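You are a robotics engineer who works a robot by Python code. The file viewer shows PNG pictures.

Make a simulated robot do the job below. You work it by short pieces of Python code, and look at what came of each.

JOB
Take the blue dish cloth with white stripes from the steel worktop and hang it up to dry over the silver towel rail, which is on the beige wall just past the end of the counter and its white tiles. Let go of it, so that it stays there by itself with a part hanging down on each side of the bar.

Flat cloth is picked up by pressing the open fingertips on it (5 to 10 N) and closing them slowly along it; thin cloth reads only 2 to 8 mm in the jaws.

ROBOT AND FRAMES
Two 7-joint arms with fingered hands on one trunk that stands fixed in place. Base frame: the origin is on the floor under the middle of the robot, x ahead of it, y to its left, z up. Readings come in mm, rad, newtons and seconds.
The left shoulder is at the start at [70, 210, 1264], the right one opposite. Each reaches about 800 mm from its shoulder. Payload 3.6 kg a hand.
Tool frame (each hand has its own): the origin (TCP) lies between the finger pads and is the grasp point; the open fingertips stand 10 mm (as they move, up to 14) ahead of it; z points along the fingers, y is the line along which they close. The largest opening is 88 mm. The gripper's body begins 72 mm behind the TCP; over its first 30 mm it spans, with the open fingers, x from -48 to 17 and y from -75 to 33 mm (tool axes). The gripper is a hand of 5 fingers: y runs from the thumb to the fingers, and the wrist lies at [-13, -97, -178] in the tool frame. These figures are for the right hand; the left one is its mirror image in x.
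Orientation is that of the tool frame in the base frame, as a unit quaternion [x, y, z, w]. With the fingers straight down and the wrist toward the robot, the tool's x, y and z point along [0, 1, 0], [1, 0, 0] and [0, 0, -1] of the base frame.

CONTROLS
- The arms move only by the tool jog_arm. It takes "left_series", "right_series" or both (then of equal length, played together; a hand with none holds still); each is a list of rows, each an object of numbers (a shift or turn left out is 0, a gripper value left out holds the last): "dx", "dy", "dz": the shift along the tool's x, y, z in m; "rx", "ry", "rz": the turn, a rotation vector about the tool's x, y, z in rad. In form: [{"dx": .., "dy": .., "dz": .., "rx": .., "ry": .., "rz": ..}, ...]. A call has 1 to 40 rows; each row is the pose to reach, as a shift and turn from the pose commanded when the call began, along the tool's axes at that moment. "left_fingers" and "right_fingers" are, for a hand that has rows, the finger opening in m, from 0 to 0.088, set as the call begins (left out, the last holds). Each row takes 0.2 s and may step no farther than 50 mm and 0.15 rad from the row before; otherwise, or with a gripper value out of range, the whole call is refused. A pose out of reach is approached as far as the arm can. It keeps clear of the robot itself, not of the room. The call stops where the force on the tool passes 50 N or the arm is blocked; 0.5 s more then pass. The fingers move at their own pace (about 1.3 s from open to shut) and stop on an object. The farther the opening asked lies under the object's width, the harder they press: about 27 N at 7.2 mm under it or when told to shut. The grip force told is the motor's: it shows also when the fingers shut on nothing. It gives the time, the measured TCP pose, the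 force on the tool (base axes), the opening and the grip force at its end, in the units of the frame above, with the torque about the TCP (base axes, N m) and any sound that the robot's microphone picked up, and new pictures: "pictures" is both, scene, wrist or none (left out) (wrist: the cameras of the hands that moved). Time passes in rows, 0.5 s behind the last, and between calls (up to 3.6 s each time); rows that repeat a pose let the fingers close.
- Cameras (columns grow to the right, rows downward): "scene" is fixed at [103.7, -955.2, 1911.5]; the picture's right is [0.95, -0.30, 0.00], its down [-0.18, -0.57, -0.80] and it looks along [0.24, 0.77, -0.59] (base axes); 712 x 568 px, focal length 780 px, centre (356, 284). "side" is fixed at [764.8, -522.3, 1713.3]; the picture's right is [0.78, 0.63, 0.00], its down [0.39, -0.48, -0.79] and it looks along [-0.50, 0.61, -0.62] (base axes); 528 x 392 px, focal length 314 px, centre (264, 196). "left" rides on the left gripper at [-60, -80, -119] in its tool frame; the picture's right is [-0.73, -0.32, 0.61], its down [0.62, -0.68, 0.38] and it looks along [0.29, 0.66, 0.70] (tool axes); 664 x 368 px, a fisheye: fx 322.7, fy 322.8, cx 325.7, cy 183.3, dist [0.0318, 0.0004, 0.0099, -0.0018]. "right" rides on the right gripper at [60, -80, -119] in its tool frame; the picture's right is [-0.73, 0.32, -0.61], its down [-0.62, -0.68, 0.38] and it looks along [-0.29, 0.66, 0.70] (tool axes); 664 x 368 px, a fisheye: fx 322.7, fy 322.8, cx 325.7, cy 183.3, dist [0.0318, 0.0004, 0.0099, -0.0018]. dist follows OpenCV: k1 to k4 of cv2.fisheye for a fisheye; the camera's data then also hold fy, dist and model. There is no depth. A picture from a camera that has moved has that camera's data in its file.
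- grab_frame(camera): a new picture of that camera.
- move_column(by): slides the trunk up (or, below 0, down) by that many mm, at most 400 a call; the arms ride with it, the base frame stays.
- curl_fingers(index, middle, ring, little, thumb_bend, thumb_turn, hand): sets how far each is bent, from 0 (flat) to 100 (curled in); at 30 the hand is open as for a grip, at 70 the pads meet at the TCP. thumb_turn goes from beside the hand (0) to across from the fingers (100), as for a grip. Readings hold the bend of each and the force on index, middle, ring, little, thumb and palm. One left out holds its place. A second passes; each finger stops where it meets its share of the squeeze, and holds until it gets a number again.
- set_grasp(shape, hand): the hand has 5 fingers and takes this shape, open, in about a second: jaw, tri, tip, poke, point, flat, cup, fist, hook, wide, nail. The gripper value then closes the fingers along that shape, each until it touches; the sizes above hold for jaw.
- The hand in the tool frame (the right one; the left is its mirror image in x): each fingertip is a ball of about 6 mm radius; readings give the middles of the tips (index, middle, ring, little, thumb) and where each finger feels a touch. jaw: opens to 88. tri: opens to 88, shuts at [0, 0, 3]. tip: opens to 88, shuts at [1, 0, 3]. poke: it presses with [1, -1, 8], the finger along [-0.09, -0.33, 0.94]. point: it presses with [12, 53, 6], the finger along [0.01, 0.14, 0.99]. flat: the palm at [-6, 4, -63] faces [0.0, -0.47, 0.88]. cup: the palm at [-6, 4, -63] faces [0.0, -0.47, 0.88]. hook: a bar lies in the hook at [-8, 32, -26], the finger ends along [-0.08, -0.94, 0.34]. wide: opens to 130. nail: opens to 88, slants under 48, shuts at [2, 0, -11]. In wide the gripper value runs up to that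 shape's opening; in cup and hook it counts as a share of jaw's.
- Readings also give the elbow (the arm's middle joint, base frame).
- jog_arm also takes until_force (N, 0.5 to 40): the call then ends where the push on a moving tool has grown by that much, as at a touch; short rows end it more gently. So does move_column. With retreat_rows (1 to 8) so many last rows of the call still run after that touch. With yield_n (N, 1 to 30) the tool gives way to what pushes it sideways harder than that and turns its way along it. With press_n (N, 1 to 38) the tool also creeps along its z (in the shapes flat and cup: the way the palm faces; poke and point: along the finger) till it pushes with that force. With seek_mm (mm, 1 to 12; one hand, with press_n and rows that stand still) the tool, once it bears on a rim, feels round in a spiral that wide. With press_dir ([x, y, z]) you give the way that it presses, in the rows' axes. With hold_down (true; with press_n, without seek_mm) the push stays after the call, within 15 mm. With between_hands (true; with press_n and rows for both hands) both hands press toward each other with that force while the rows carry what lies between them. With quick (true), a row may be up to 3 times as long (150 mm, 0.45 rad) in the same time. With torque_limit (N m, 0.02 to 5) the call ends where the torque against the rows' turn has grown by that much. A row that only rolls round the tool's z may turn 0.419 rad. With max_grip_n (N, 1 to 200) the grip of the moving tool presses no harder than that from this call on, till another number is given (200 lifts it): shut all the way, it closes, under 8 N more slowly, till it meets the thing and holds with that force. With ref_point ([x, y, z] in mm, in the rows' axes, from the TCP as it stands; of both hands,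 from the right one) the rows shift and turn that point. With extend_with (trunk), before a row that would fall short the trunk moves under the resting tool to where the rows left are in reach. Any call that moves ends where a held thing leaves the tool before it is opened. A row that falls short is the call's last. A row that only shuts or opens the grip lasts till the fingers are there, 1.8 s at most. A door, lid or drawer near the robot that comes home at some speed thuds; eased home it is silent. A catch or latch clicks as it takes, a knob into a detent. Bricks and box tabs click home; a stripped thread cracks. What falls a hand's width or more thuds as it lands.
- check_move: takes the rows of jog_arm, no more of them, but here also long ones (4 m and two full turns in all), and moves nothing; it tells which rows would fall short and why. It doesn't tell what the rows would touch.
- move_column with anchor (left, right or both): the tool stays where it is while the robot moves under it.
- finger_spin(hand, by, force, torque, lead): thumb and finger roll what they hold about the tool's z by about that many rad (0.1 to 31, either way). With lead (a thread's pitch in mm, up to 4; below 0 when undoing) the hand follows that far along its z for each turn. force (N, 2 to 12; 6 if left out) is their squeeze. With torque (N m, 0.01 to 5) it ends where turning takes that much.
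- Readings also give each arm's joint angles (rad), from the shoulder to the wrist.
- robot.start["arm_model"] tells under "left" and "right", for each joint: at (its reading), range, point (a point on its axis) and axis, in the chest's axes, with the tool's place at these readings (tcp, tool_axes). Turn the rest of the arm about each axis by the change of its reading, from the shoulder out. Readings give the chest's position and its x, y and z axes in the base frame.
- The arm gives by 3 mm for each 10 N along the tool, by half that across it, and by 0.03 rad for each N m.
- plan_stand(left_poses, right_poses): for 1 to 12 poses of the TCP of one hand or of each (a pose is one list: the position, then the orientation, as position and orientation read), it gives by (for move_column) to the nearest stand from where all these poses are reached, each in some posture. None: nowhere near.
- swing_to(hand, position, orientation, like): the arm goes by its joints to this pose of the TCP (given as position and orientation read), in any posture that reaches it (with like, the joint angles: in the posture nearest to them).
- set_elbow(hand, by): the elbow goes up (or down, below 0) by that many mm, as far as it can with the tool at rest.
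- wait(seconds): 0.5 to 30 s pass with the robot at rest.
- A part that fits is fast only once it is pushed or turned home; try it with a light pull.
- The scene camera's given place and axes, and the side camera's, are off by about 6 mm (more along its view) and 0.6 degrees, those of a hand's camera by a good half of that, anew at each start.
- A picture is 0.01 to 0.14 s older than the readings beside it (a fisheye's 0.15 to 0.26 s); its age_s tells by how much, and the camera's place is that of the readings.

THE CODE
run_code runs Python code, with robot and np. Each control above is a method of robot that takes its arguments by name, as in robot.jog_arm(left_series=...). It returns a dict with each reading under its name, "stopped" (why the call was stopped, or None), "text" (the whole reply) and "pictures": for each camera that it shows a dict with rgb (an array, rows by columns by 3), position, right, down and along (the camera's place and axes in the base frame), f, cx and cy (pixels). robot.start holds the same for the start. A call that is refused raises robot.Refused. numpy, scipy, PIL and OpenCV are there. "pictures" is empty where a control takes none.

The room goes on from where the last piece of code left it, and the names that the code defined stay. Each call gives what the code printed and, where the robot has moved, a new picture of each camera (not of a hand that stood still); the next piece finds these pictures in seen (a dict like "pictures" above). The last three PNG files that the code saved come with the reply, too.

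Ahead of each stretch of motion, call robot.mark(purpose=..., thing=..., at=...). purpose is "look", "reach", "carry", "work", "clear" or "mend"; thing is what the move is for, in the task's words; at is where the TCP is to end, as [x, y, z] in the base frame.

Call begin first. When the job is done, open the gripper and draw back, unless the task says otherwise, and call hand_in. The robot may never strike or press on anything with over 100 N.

Request:
begin()

```text
The code runs in /workdir/runs/start0.
t: 0.0
left_position: [379.8, 356.4, 1354.2]
left_orientation: [0.707, 0.707, -0.001, 0.0]
left_contact_force: [0.3, -0.6, 0.0]
left_moment: [0.0, 0.0, 0.01]
left_gripper_width: 87.8
left_grasp_force: 0.1
left_shape: jaw
left_bend: [30.0, 30.0, 30.0, 30.0, 30.0, 97.0]
left_finger forces: [0.0, 0.0, 0.0, 0.0, 0.0, 0.0]
left_fingertips: [[-5.9, 48.8, 1.3], [8.1, 50.8, 3.8], [23.2, 50.4, -0.1], [36.0, 48.1, -15.2], [0.1, -49.9, 1.4]]
left_joint angles: [0.414, 2.082, 0.213, 1.988, 2.014, -1.333, 0.478]
left_elbow: [35.0, 473.5, 1419.3]
right_position: [442.4, -13.9, 1325.8]
right_orientation: [0.707, 0.707, -0.001, -0.001]
right_contact_force: [0.0, -0.2, 0.3]
right_moment: [0.01, -0.02, 0.03]
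right_gripper_width: 87.9
right_grasp_force: 0.0
right_shape: jaw
right_bend: [30.0, 30.0, 30.0, 30.0, 30.0, 97.0]
right_finger forces: [0.1, 0.1, 0.0, 0.0, 0.1, 0.1]
right_fingertips: [[5.0, 49.2, 1.6], [-9.3, 49.6, 3.5], [-22.6, 49.8, -0.1], [-36.4, 47.3, -16.3], [0.6, -49.6, 1.2]]
right_joint angles: [2.66, 0.356, -1.993, 1.85, -1.222, 1.229, -1.798]
right_elbow: [217.7, -291.0, 1521.8]
trunk travel left (down, up): [-800.0, 140.0]
chest position: [1.0, 2.1, 1264.0]
chest axes: [[1.0, 0.0, -0.0016], [0.0, 1.0, -0.0012], [0.0016, 0.0012, 1.0]]
at 0 s; pictures: scene, right, left, side
```

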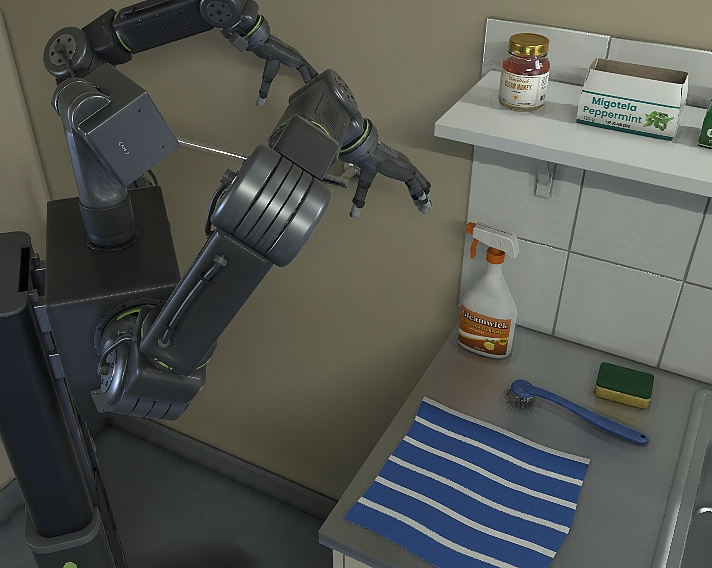

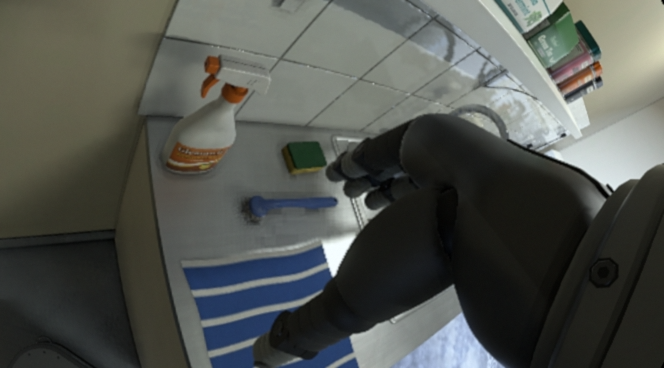

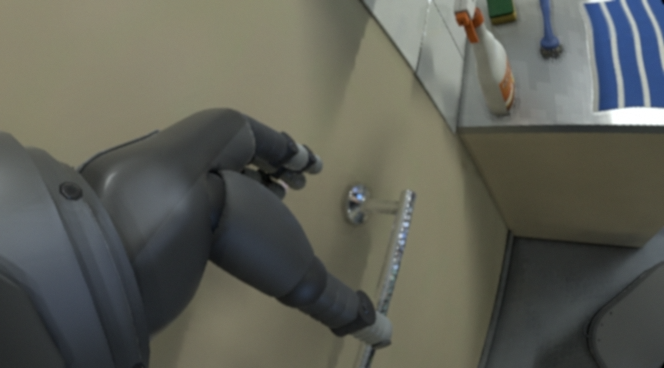

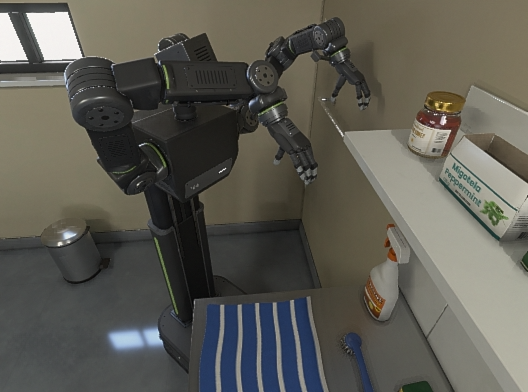

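```python
import cv2, pickle, os
from PIL import Image
print(robot.start.keys())
P0=robot.start['pictures']
for k,p in P0.items():
    print(k,{a:(b if a!='rgb' else b.shape) for a,b in p.items()})
print(robot.start['arm_model'])
def save(p,name,s=2,box=None):
    im=p['rgb'] if isinstance(p,dict) else p
    if box: im=im[box[1]:box[3],box[0]:box[2]]
    im=cv2.resize(np.ascontiguousarray(im),None,fx=s,fy=s,interpolation=cv2.INTER_CUBIC)
    Image.fromarray(im).save(name)
save(P0['scene'],'a.png',2);save(P0['side'],'b.png',3);save(P0['left'],'c.png',2)
```

```text
dict_keys(['stopped', 'text', 't', 'left_position', 'left_orientation', 'left_contact_force', 'left_moment', 'left_gripper_width', 'left_grasp_force', 'left_shape', 'left_bend', 'left_finger forces', 'left_fingertips', 'left_joint angles', 'left_elbow', 'right_position', 'right_orientation', 'right_contact_force', 'right_moment', 'right_gripper_width', 'right_grasp_force', 'right_shape', 'right_bend', 'right_finger forces', 'right_fingertips', 'right_joint angles', 'right_elbow', 'trunk travel left (down, up)', 'chest position', 'chest axes', 'pictures', 'arm_model'])
scene {'position': array([ 103.7, -955.2, 1911.5]), 'right': array([ 0.9538, -0.3005,  0.    ]), 'down': array([-0.1784, -0.5663, -0.8047]), 'along': array([ 0.2418,  0.7675, -0.5937]), 'f': 780.3, 'cx': 356.0, 'cy': 284.0, 'age_s': 0.119, 'rgb': (568, 712, 3)}
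right {'position': array([ 362.9,   44.1, 1446.4]), 'right': array([ 0.3222, -0.7252,  0.6084]), 'down': array([-0.6813, -0.6239, -0.383 ]), 'along': array([ 0.6573, -0.2911, -0.6952]), 'f': 322.7, 'cx': 325.7, 'cy': 183.3, 'fy': 322.8, 'dist': array([ 0.0318,  0.0004,  0.0099, -0.0018]), 'model': 'fisheye', 'age_s': 0.189, 'rgb': (368, 664, 3)}
left {'position': array([ 301.3,  295.8, 1472.8]), 'right': array([-0.3226, -0.7268, -0.6063]), 'down': array([-0.6822,  0.6226, -0.3834]), 'along': array([ 0.6562,  0.2898, -0.6967]), 'f': 322.7, 'cx': 325.7, 'cy': 183.3, 'fy': 322.8, 'dist': array([ 0.0318,  0.0004,  0.0099, -0.0018]), 'model': 'fisheye', 'age_s': 0.204, 'rgb': (368, 664, 3)}
side {'position': array([ 764.8, -522.3, 1713.3]), 'right': array([0.7772, 0.6292, 0.    ]), 'down': array([ 0.3875, -0.4787, -0.7879]), 'along': array([-0.4957,  0.6123, -0.6159]), 'f': 314.0, 'cx': 264.0, 'cy': 196.0, 'age_s': 0.091, 'rgb': (392, 528, 3)}
{'left': {'at': [0.41329, 2.08288, 0.21241, 1.98758, 2.01341, -1.33326, 0.47857], 'range': [[-1.15192, 2.96706], [-0.40143, 2.56563], [-2.56563, 2.56563], [0.03491, 2.51327], [-2.86234, 2.86234], [-1.41372, 1.41372], [-3.00197, 3.00197]], 'point': [[68.0, 140.9, 0.4], [68.0, 208.8, 0.5], [49.8, 289.0, 41.9], [31.3, 473.0, 154.7], [113.0, 453.3, 204.3], [277.5, 364.6, 270.0], [310.6, 364.7, 226.2]], 'axis': [[0.0, -1.0, -0.0012], [0.9151, -0.0005, 0.4031], [0.1975, -0.8712, -0.4494], [0.5364, 0.4798, -0.6943], [-0.8302, 0.4477, -0.3321], [-0.3667, -0.8874, -0.2795], [-0.6034, -0.0018, 0.7974]], 'slides': [False, False, False, False, False, False, False], 'tcp': [374.7, 352.4, 92.4], 'tool_axes': [[-0.0005, 1.0, 0.0019], [1.0, 0.0005, 0.002], [0.002, 0.0019, -1.0]]}, 'right': {'at': [2.66075, 0.35605, -1.99247, 1.85005, -1.22173, 1.22889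, -1.79699], 'range': [[-1.15192, 2.96706], [-0.40143, 2.56563], [-2.56563, 2.56563], [0.03491, 2.51327], [-2.86234, 2.86234], [-1.41372, 1.41372], [-3.00197, 3.00197]], 'point': [[68.0, -143.9, 0.1], [68.0, -211.8, 0.0], [107.8, -244.0, 76.5], [215.4, -294.1, 257.8], [266.2, -211.5, 268.9], [339.6, -29.6, 241.5], [372.8, -29.6, 197.6]], 'axis': [[0.0, -1.0, -0.0012], [0.8873, 0.0005, -0.4611], [0.4322, -0.3496, 0.8312], [-0.7438, 0.383, 0.5478], [0.371, 0.9183, -0.1383], [-0.7769, 0.2253, -0.5879], [0.6037, 0.0011, -0.7972]], 'slides': [False, False, False, False, False, False, False], 'tcp': [436.9, -16.8, 63.9], 'tool_axes': [[0.0001, 1.0, 0.0015], [1.0, -0.0001, 0.0023], [0.0023, 0.0015, -1.0]]}}
at 0 s; pictures: a.png, b.png, c.png
```

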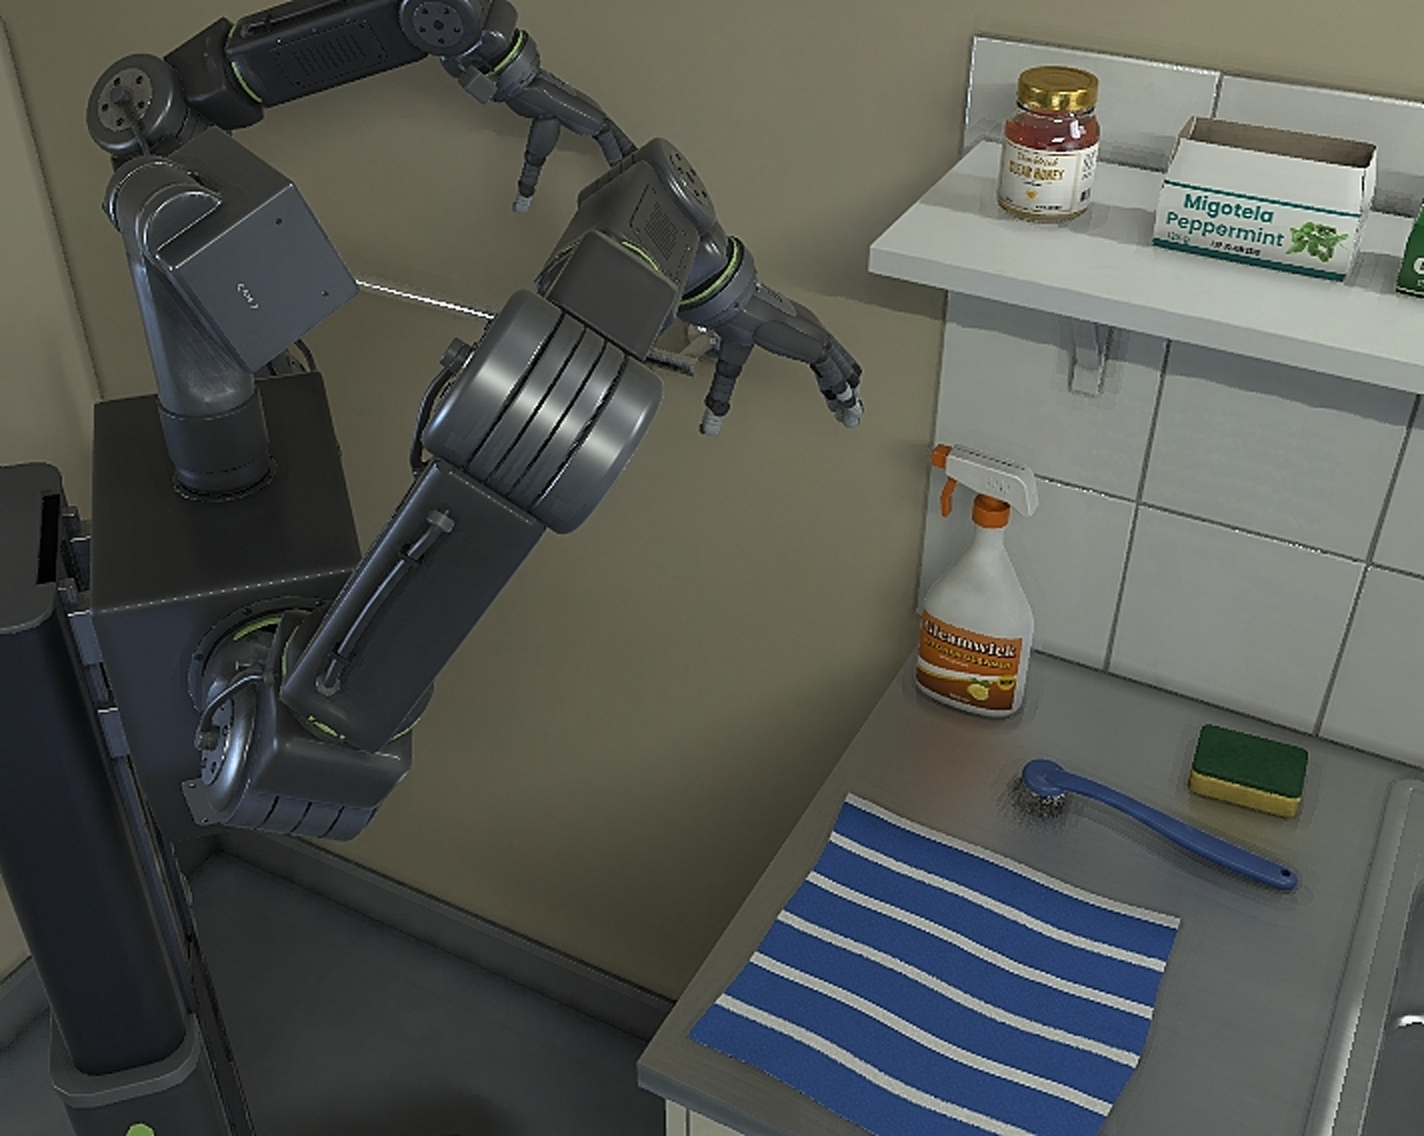

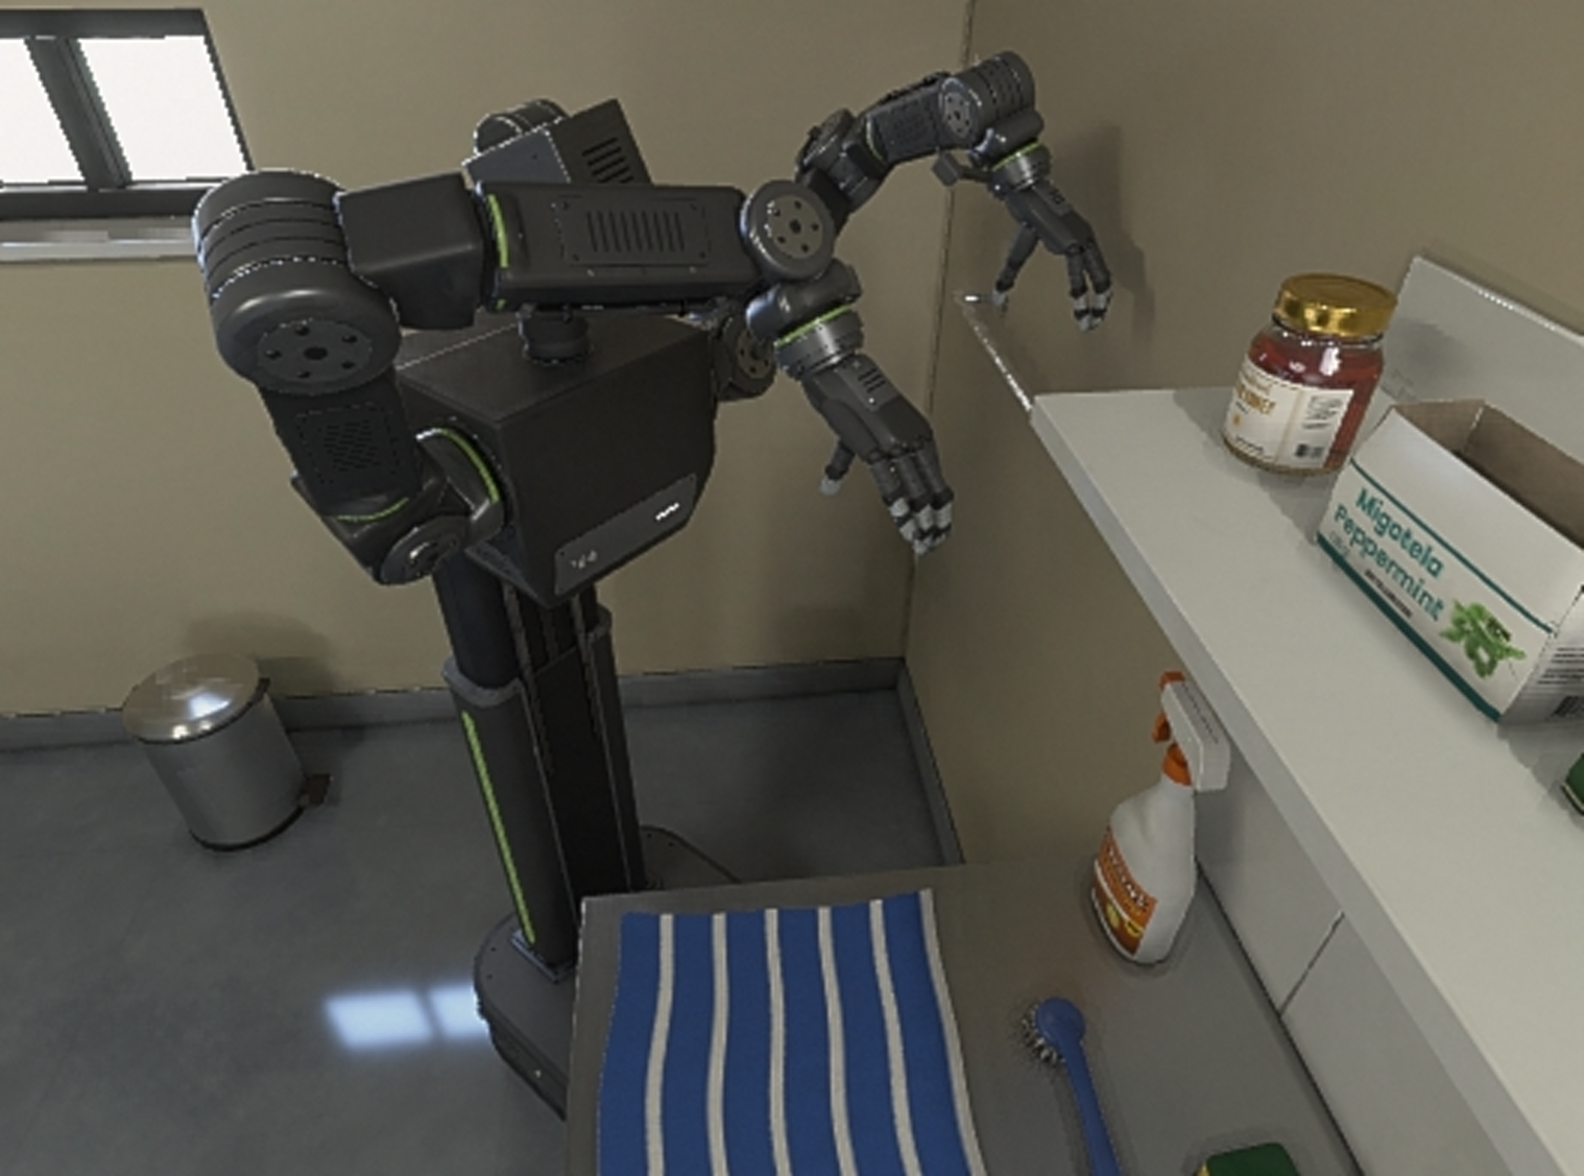

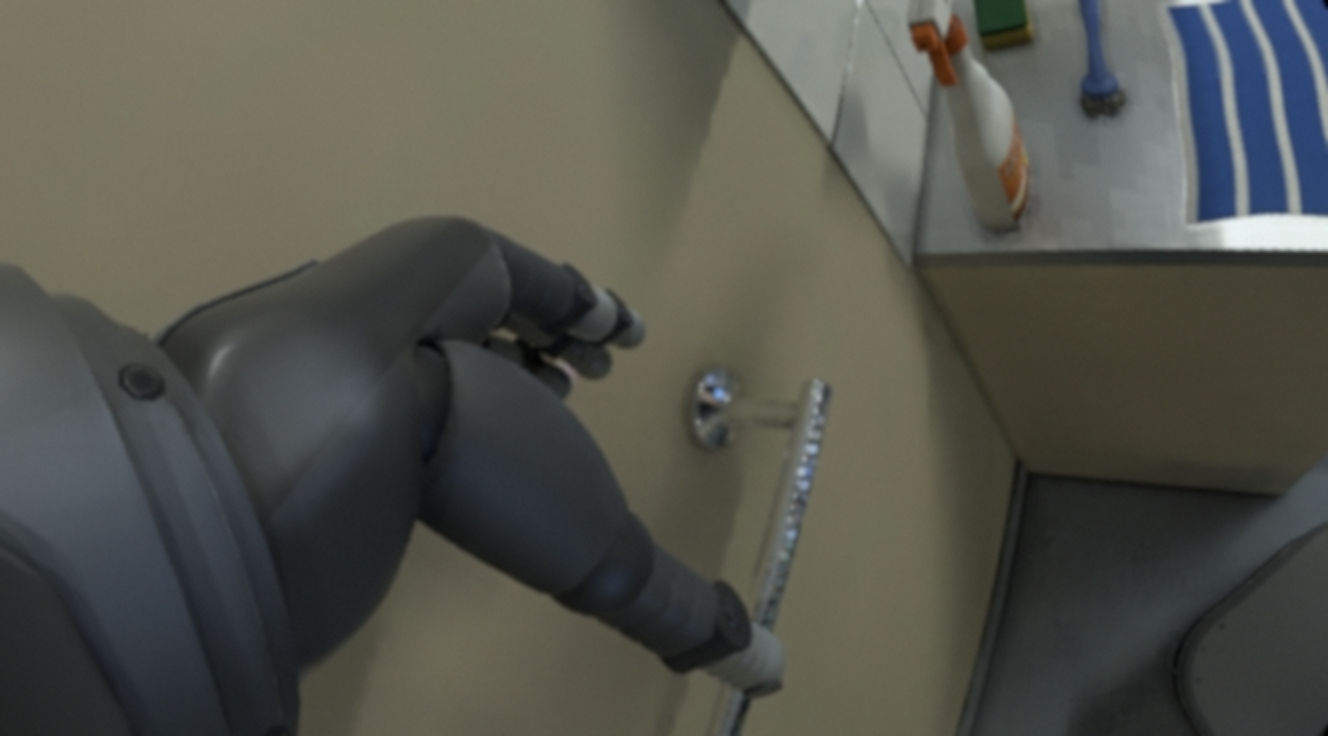

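```python
from scipy.spatial.transform import Rotation as Rot
np.set_printoptions(precision=3,suppress=True,linewidth=160)
def ray(p,u,v):
    if p.get('model')=='fisheye':
        K=np.array([[p['f'],0,p['cx']],[0,p['fy'],p['cy']],[0,0,1]])
        x=(u-p['cx'])/p['f'];y=(v-p['cy'])/p['fy'];td=np.hypot(x,y);t=td;k=p['dist']
        for i in range(30):
            t=td/(1+k[0]*t**2+k[1]*t**4+k[2]*t**6+k[3]*t**8)
        d=np.array([np.sin(t)*x/td,np.sin(t)*y/td,np.cos(t)])
    else:
        d=np.array([(u-p['cx'])/p['f'],(v-p['cy'])/p['f'],1])
    w=d[0]*np.array(p['right'])+d[1]*np.array(p['down'])+d[2]*np.array(p['along'])
    return np.array(p['position'],float),w/np.linalg.norm(w)
def proj(p,X):
    X=np.array(X,float)-p['position']
    d=np.array([X@p['right'],X@p['down'],X@p['along']])
    if p.get('model')=='fisheye':
        r=np.hypot(d[0],d[1]);t=np.arctan2(r,d[2]);k=p['dist']
        td=t*(1+k[0]*t**2+k[1]*t**4+k[2]*t**6+k[3]*t**8)
        return np.array([p['cx']+p['f']*td*d[0]/r,p['cy']+p['fy']*td*d[1]/r])
    return np.array([p['cx']+p['f']*d[0]/d[2],p['cy']+p['f']*d[1]/d[2]])
def tri(*obs):
    A=np.zeros((3,3));b=np.zeros(3);rs=[]
    for p,u,v in obs:
        o,d=ray(p,u,v);M=np.eye(3)-np.outer(d,d);A+=M;b+=M@o;rs.append((o,d))
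    X=np.linalg.solve(A,b)
    return X,[round(float(np.linalg.norm(np.cross(X-o,d))),1) for o,d in rs]
def onz(p,u,v,z):
    o,d=ray(p,u,v);return o+d*(z-o[2])/d[2]
S,D,L,R=P0['scene'],P0['side'],P0['left'],P0['right']
print('cloth c1 (wall side, counter end)',tri((S,424.5,396.5),(D,310,296.5),(L,595,112),(R,181,261)))
print('cloth c2 (front, counter end)',tri((S,344.5,518.5),(D,207.5,304.3)))
print('cloth c3 (wall side, sink)',tri((S,590.5,459.5),(L,580,2),(R,321,240)))
print('counter corner',tri((S,319,531),(D,194.5,299)))
print('shelf corner',tri((S,435,123),(D,346,132)))
print('rail end',tri((S,346.5,184),(L,409,192)))
print('rail flange',tri((S,351,172),(L,356,203)))
print('counter/wall corner',tri((L,457,129),(R,146,118)))
print('tile top corner',tri((S,487,18),(D,472,85)))
save(S,'a.png',6,(160,110,380,220));save(D,'b.png',8,(300,70,400,160));save(R,'c.png',2)
```

```text
cloth c1 (wall side, counter end) (array([527.622, -10.77 , 902.795]), [6.3, 4.0, 4.3, 5.9])
cloth c2 (front, counter end) (array([ 311.863, -224.149,  905.718]), [5.8, 5.8])
cloth c3 (wall side, sink) (array([ 742.558, -236.367,  901.82 ]), [2.4, 6.4, 5.0])
counter corner (array([ 268.521, -235.082,  905.38 ]), [4.9, 4.9])
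shelf corner (array([ 532.525,   22.555, 1425.651]), [3.4, 3.4])
rail end (array([ 494.299,  336.553, 1162.685]), [3.9, 3.9])
rail flange (array([ 526.448,  398.064, 1157.322]), [9.6, 9.6])
counter/wall corner (array([699.237, 209.706, 910.618]), [4.4, 4.4])
tile top corner (array([ 693.09 ,  204.11 , 1506.743]), [2.0, 2.0])
at 0 s; pictures: a.png, b.png, c.png
```

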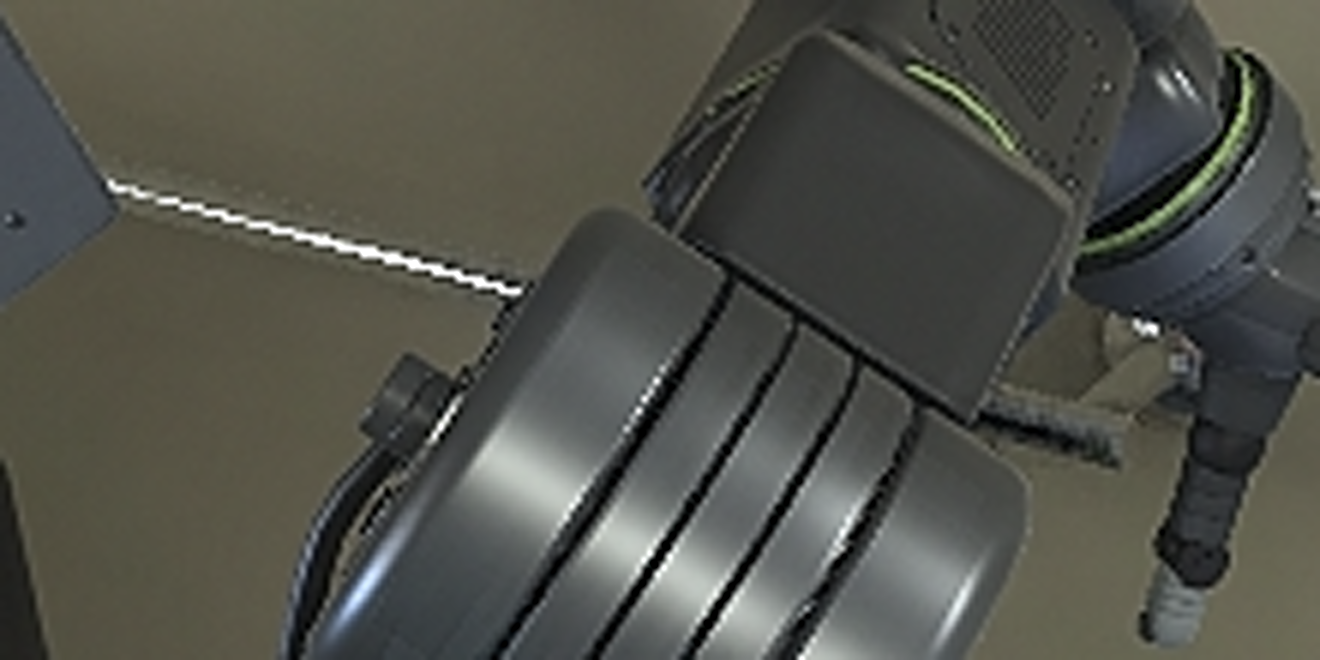

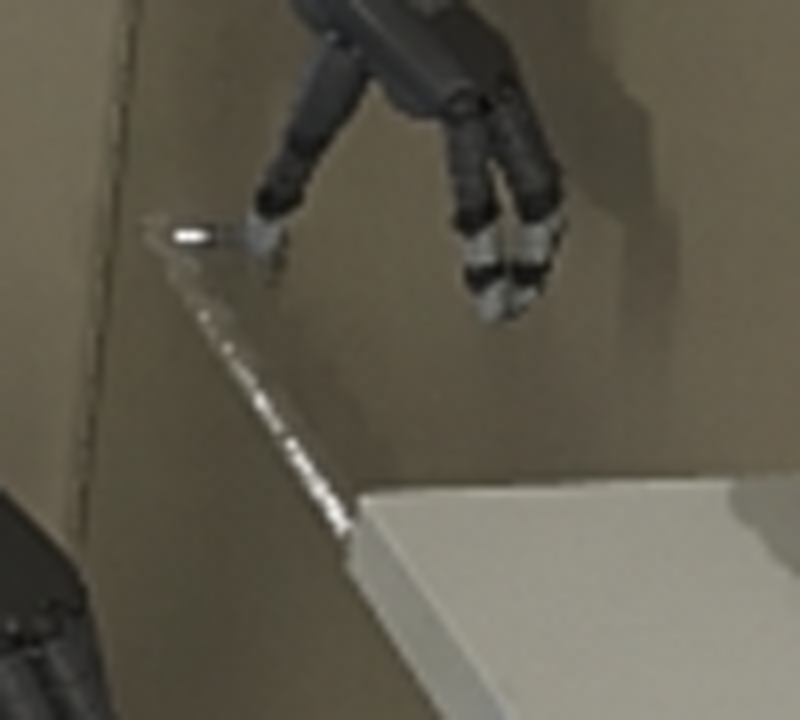

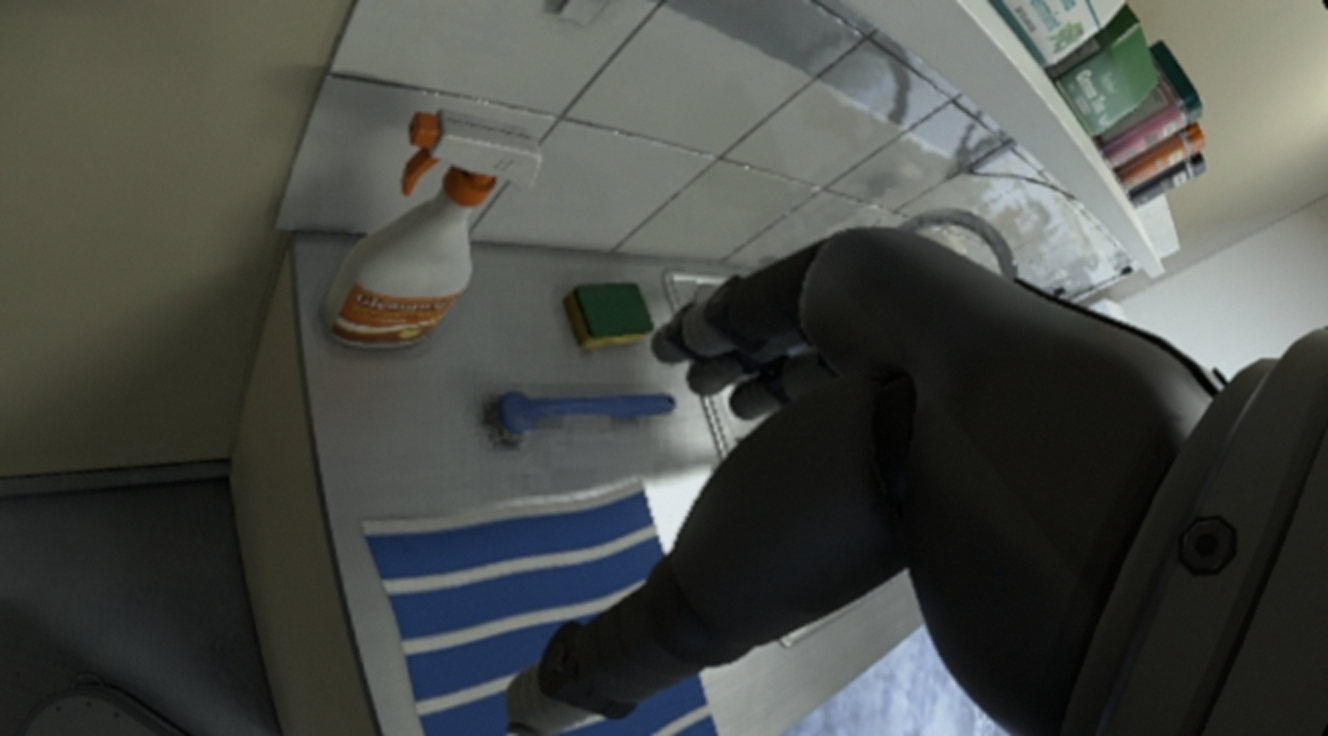

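```python
save(L,'a.png',6,(320,160,460,368))
from scipy.optimize import least_squares
obs=[(S,178.5,141),(S,246,159),(S,326,178),(S,346,184),(L,409,192),(L,383,305),(L,364,366),(L,397,250),(D,319.5,98.5),(D,343,136),(D,333,120)]
def res(x):
    th,d,z=x;n=np.array([np.cos(th),np.sin(th),0]);t=np.array([-n[1],n[0],0]);p0=n*d+[0,0,z];out=[]
    for p,u,v in obs:
        o,dd=ray(p,u,v);c=np.cross(dd,t);c/=np.linalg.norm(c);out.append((o-p0)@c)
    return out
r=least_squares(res,[0.8,585,1160]);print(np.degrees(r.x[0]),r.x,np.array(res(r.x)))
th=r.x[0];n=np.array([np.cos(th),np.sin(th),0]);t=np.array([-n[1],n[0],0])
for p,u,v in obs:
    o,dd=ray(p,u,v);k=(r.x[2]-o[2])/dd[2];X=o+k*dd;print(X,X@n,X@t)
for nm,X in dict(c1=[527.6,-10.8,903],c2=[311.9,-224.1,903],c3=[742.6,-236.4,903],cc=[268.5,-235,903],cw=[699,209.7,910],shelf=[532.5,22.6,1425],fl=[526.4,398,1157],tile=[693,204,1506]).items():
    print(nm,np.array(X)@n,np.array(X)@t)
# floor line along the wall
for uv in [(L,510,231),(L,478,366),(D,301,229),(D,315,288),(S,105,428),(S,330,522)]:
    X=onz(*uv,0);print(X,X@n,X@t)
```

```text
45.55694034342293 [   0.795  591.008 1156.598] [ 1.43  -0.797  1.253 -0.637  1.997 -0.188  0.865  0.291  2.179 -4.416 -1.86 ]
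[ 201.02   634.422 1156.598] 593.6982405342808 300.70468819564337
[ 324.458  507.499 1156.598] 589.5123989265035 123.70480841209856
[ 461.158  378.826 1156.598] 593.3641765482076 -63.98855160658913
[ 492.158  343.446 1156.598] 589.8115263006049 -110.8932630947999
[ 502.772  337.893 1156.598] 593.2781954693346 -122.35975788557637
[ 407.764  427.594 1156.598] 590.7951402076529 8.27974313020673
[ 358.3    477.778 1156.598] 591.9895842927353 78.73328575782352
[ 452.474  384.504 1156.598] 591.3377223177259 -53.812816010357665
[  47.046  785.524 1156.598] 593.7637445721986 516.4356224915003
[ 317.129  509.014 1156.598] 585.4627065677324 129.99796446746953
[ 216.601  612.093 1156.598] 588.6655654316878 273.9455580327047
c1 361.71494490633114 -384.24041774832835
c2 58.39696280351667 -379.5948033565853
c3 351.19159875788756 -695.7040900856332
cc 20.226260216276877 -356.2416994087911
cw 639.1544788480393 -352.2167545255213
shelf 388.99174373613073 -364.35207328231905
fl 652.7360985766703 -97.14188393739995
tile 630.8837823424574 -351.92421510500657
[734.213 203.818   0.   ] 659.6110376227634 -381.4752685274591
[313.135 636.794   0.   ] 673.8941131669055 222.3215112861556
[-126.283 1037.565   -0.   ] 652.3428153007939 816.6625424935435
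[246.952 639.606   0.   ] 629.5599539254662 271.5418773400186
[-148.52  1001.246    0.   ] 610.8426930352305 807.107847819415
[458.156 422.453   0.   ] 622.4096074841146 -31.297226679103158
at 0 s; pictures: a.png
```

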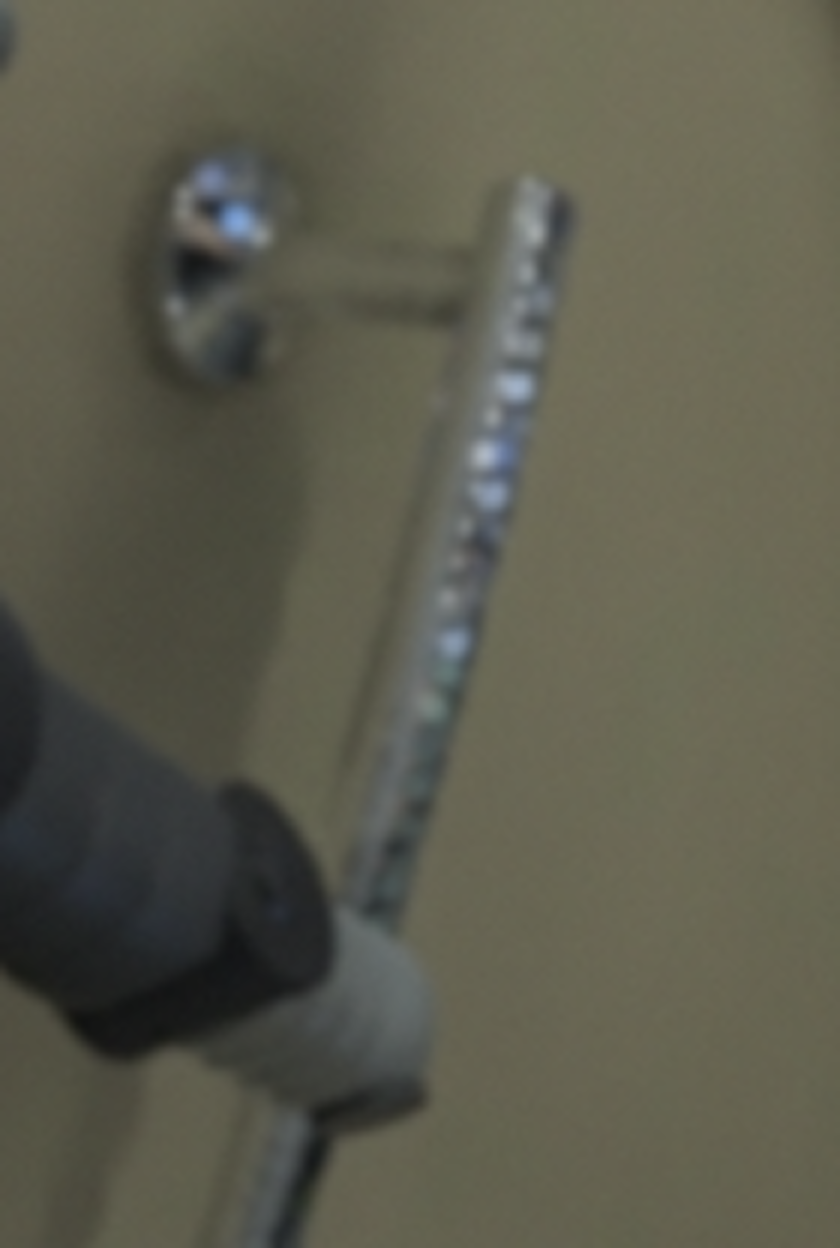

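```python
Z=np.array([0,0,1.])
def W(a,b,z): return n*a+t*b+Z*z
def ntz(X): X=np.array(X,float);return np.array([X@n,X@t,X[2]])
def ori(yaw,tilt=0,roll=0):
    # yaw: heading of tool y when pointing down (deg); tilt: fingers swing forward along heading
    R0=np.array([[0,1,0],[1,0,0],[0,0,-1.]]).T
    return Rot.from_euler('z',yaw,degrees=True)*Rot.from_euler('x',roll,degrees=True)*Rot.from_euler('y',-tilt,degrees=True)*Rot.from_matrix(R0)
def pose(p,r): return [float(x) for x in p]+[float(x) for x in r.as_quat()]
print(ori(45,45).as_matrix())
for tt in (-60,-30):
  for yaw in (60,75,90):
    for tilt in (30,60):
        try: o=robot.plan_stand(right_poses=[pose(W(622,tt,1430),ori(yaw,tilt)),pose(W(622,tt,1260),ori(yaw,tilt)),pose(W(540,tt,1100),ori(yaw,tilt))])
        except Exception as e: o=e
        print(tt,yaw,tilt,o if not isinstance(o,dict) else {k:v for k,v in o.items() if k!='pictures'})
```

```text
[[-0.707  0.5    0.5  ]
 [ 0.707  0.5    0.5  ]
 [-0.     0.707 -0.707]]
-60 60 30 {'stopped': None, 'text': 'by: None', 'by': None}
-60 60 60 {'stopped': None, 'text': 'by: None', 'by': None}
-60 75 30 {'stopped': None, 'text': 'by: None', 'by': None}
-60 75 60 {'stopped': None, 'text': 'by: 100.0', 'by': 100.0}
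-60 90 30 {'stopped': None, 'text': 'by: None', 'by': None}
-60 90 60 {'stopped': None, 'text': 'by: None', 'by': None}
-30 60 30 {'stopped': None, 'text': 'by: None', 'by': None}
-30 60 60 {'stopped': None, 'text': 'by: None', 'by': None}
-30 75 30 {'stopped': None, 'text': 'by: None', 'by': None}
-30 75 60 {'stopped': None, 'text': 'by: None', 'by': None}
-30 90 30 {'stopped': None, 'text': 'by: None', 'by': None}
-30 90 60 {'stopped': None, 'text': 'by: None', 'by': None}
at 0 s; pictures: scene, side
```

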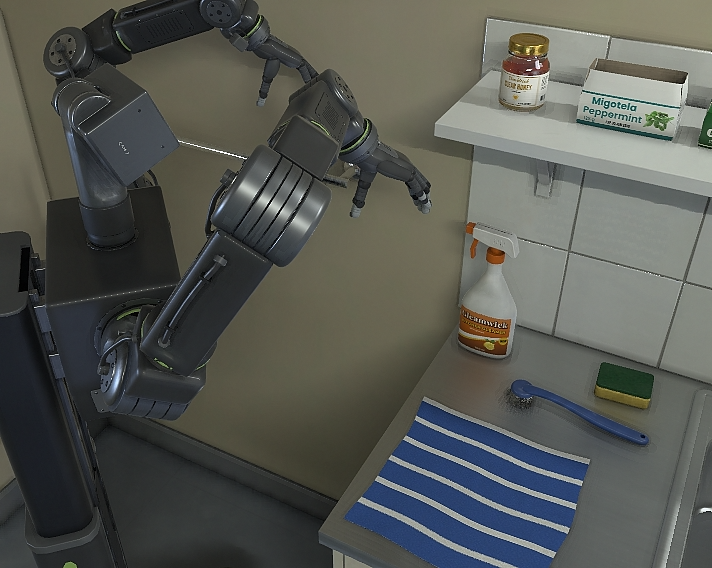

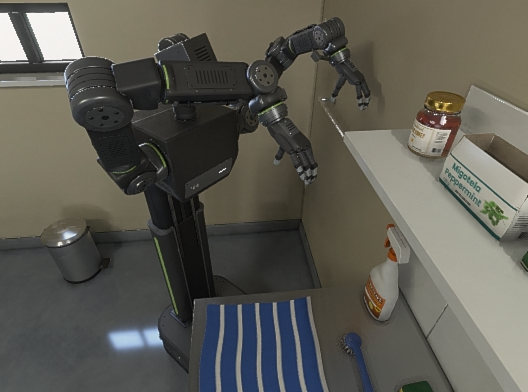

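```python
def projN(p,X):
    X=X-p['position'];d=np.stack([X@p['right'],X@p['down'],X@p['along']],-1)
    if p.get('model')=='fisheye':
        r=np.hypot(d[...,0],d[...,1]);a=np.arctan2(r,d[...,2]);k=p['dist']
        td=a*(1+k[0]*a**2+k[1]*a**4+k[2]*a**6+k[3]*a**8)
        return p['cx']+p['f']*td*d[...,0]/r,p['cy']+p['fy']*td*d[...,1]/r
    return p['cx']+p['f']*d[...,0]/d[...,2],p['cy']+p['f']*d[...,1]/d[...,2]
def rect(p,z,nr=(-20,420),tr=(-320,-740),s=1.5):
    aa=np.arange(nr[1],nr[0],-1/s);bb=np.arange(tr[0],tr[1],-1/s)
    A,B=np.meshgrid(aa,bb,indexing='ij');X=A[...,None]*n+B[...,None]*t+z*Z
    u,v=projN(p,X);im=cv2.remap(np.ascontiguousarray(p['rgb']),u.astype('f4'),v.astype('f4'),cv2.INTER_CUBIC)
    for a in range(-1000,1000,50):
        y=int((nr[1]-a)*s)
        if 0<=y<im.shape[0]: cv2.line(im,(0,y),(im.shape[1],y),(255,255,0),1);cv2.putText(im,str(a),(0,y-2),0,0.4,(255,255,0))
        x=int((tr[0]-a)*s)
        if 0<=x<im.shape[1]: cv2.line(im,(x,0),(x,im.shape[0]),(255,255,0),1);cv2.putText(im,str(a),(x+2,12),0,0.4,(255,255,0))
    return im
Image.fromarray(np.vstack([np.hstack([rect(S,903),rect(D,903)]),np.hstack([rect(L,903),rect(R,903)])])).save('a.png')
save(S,'b.png',5,(330,380,610,568))
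```

```text
at 0 s; pictures: a.png, b.png
```

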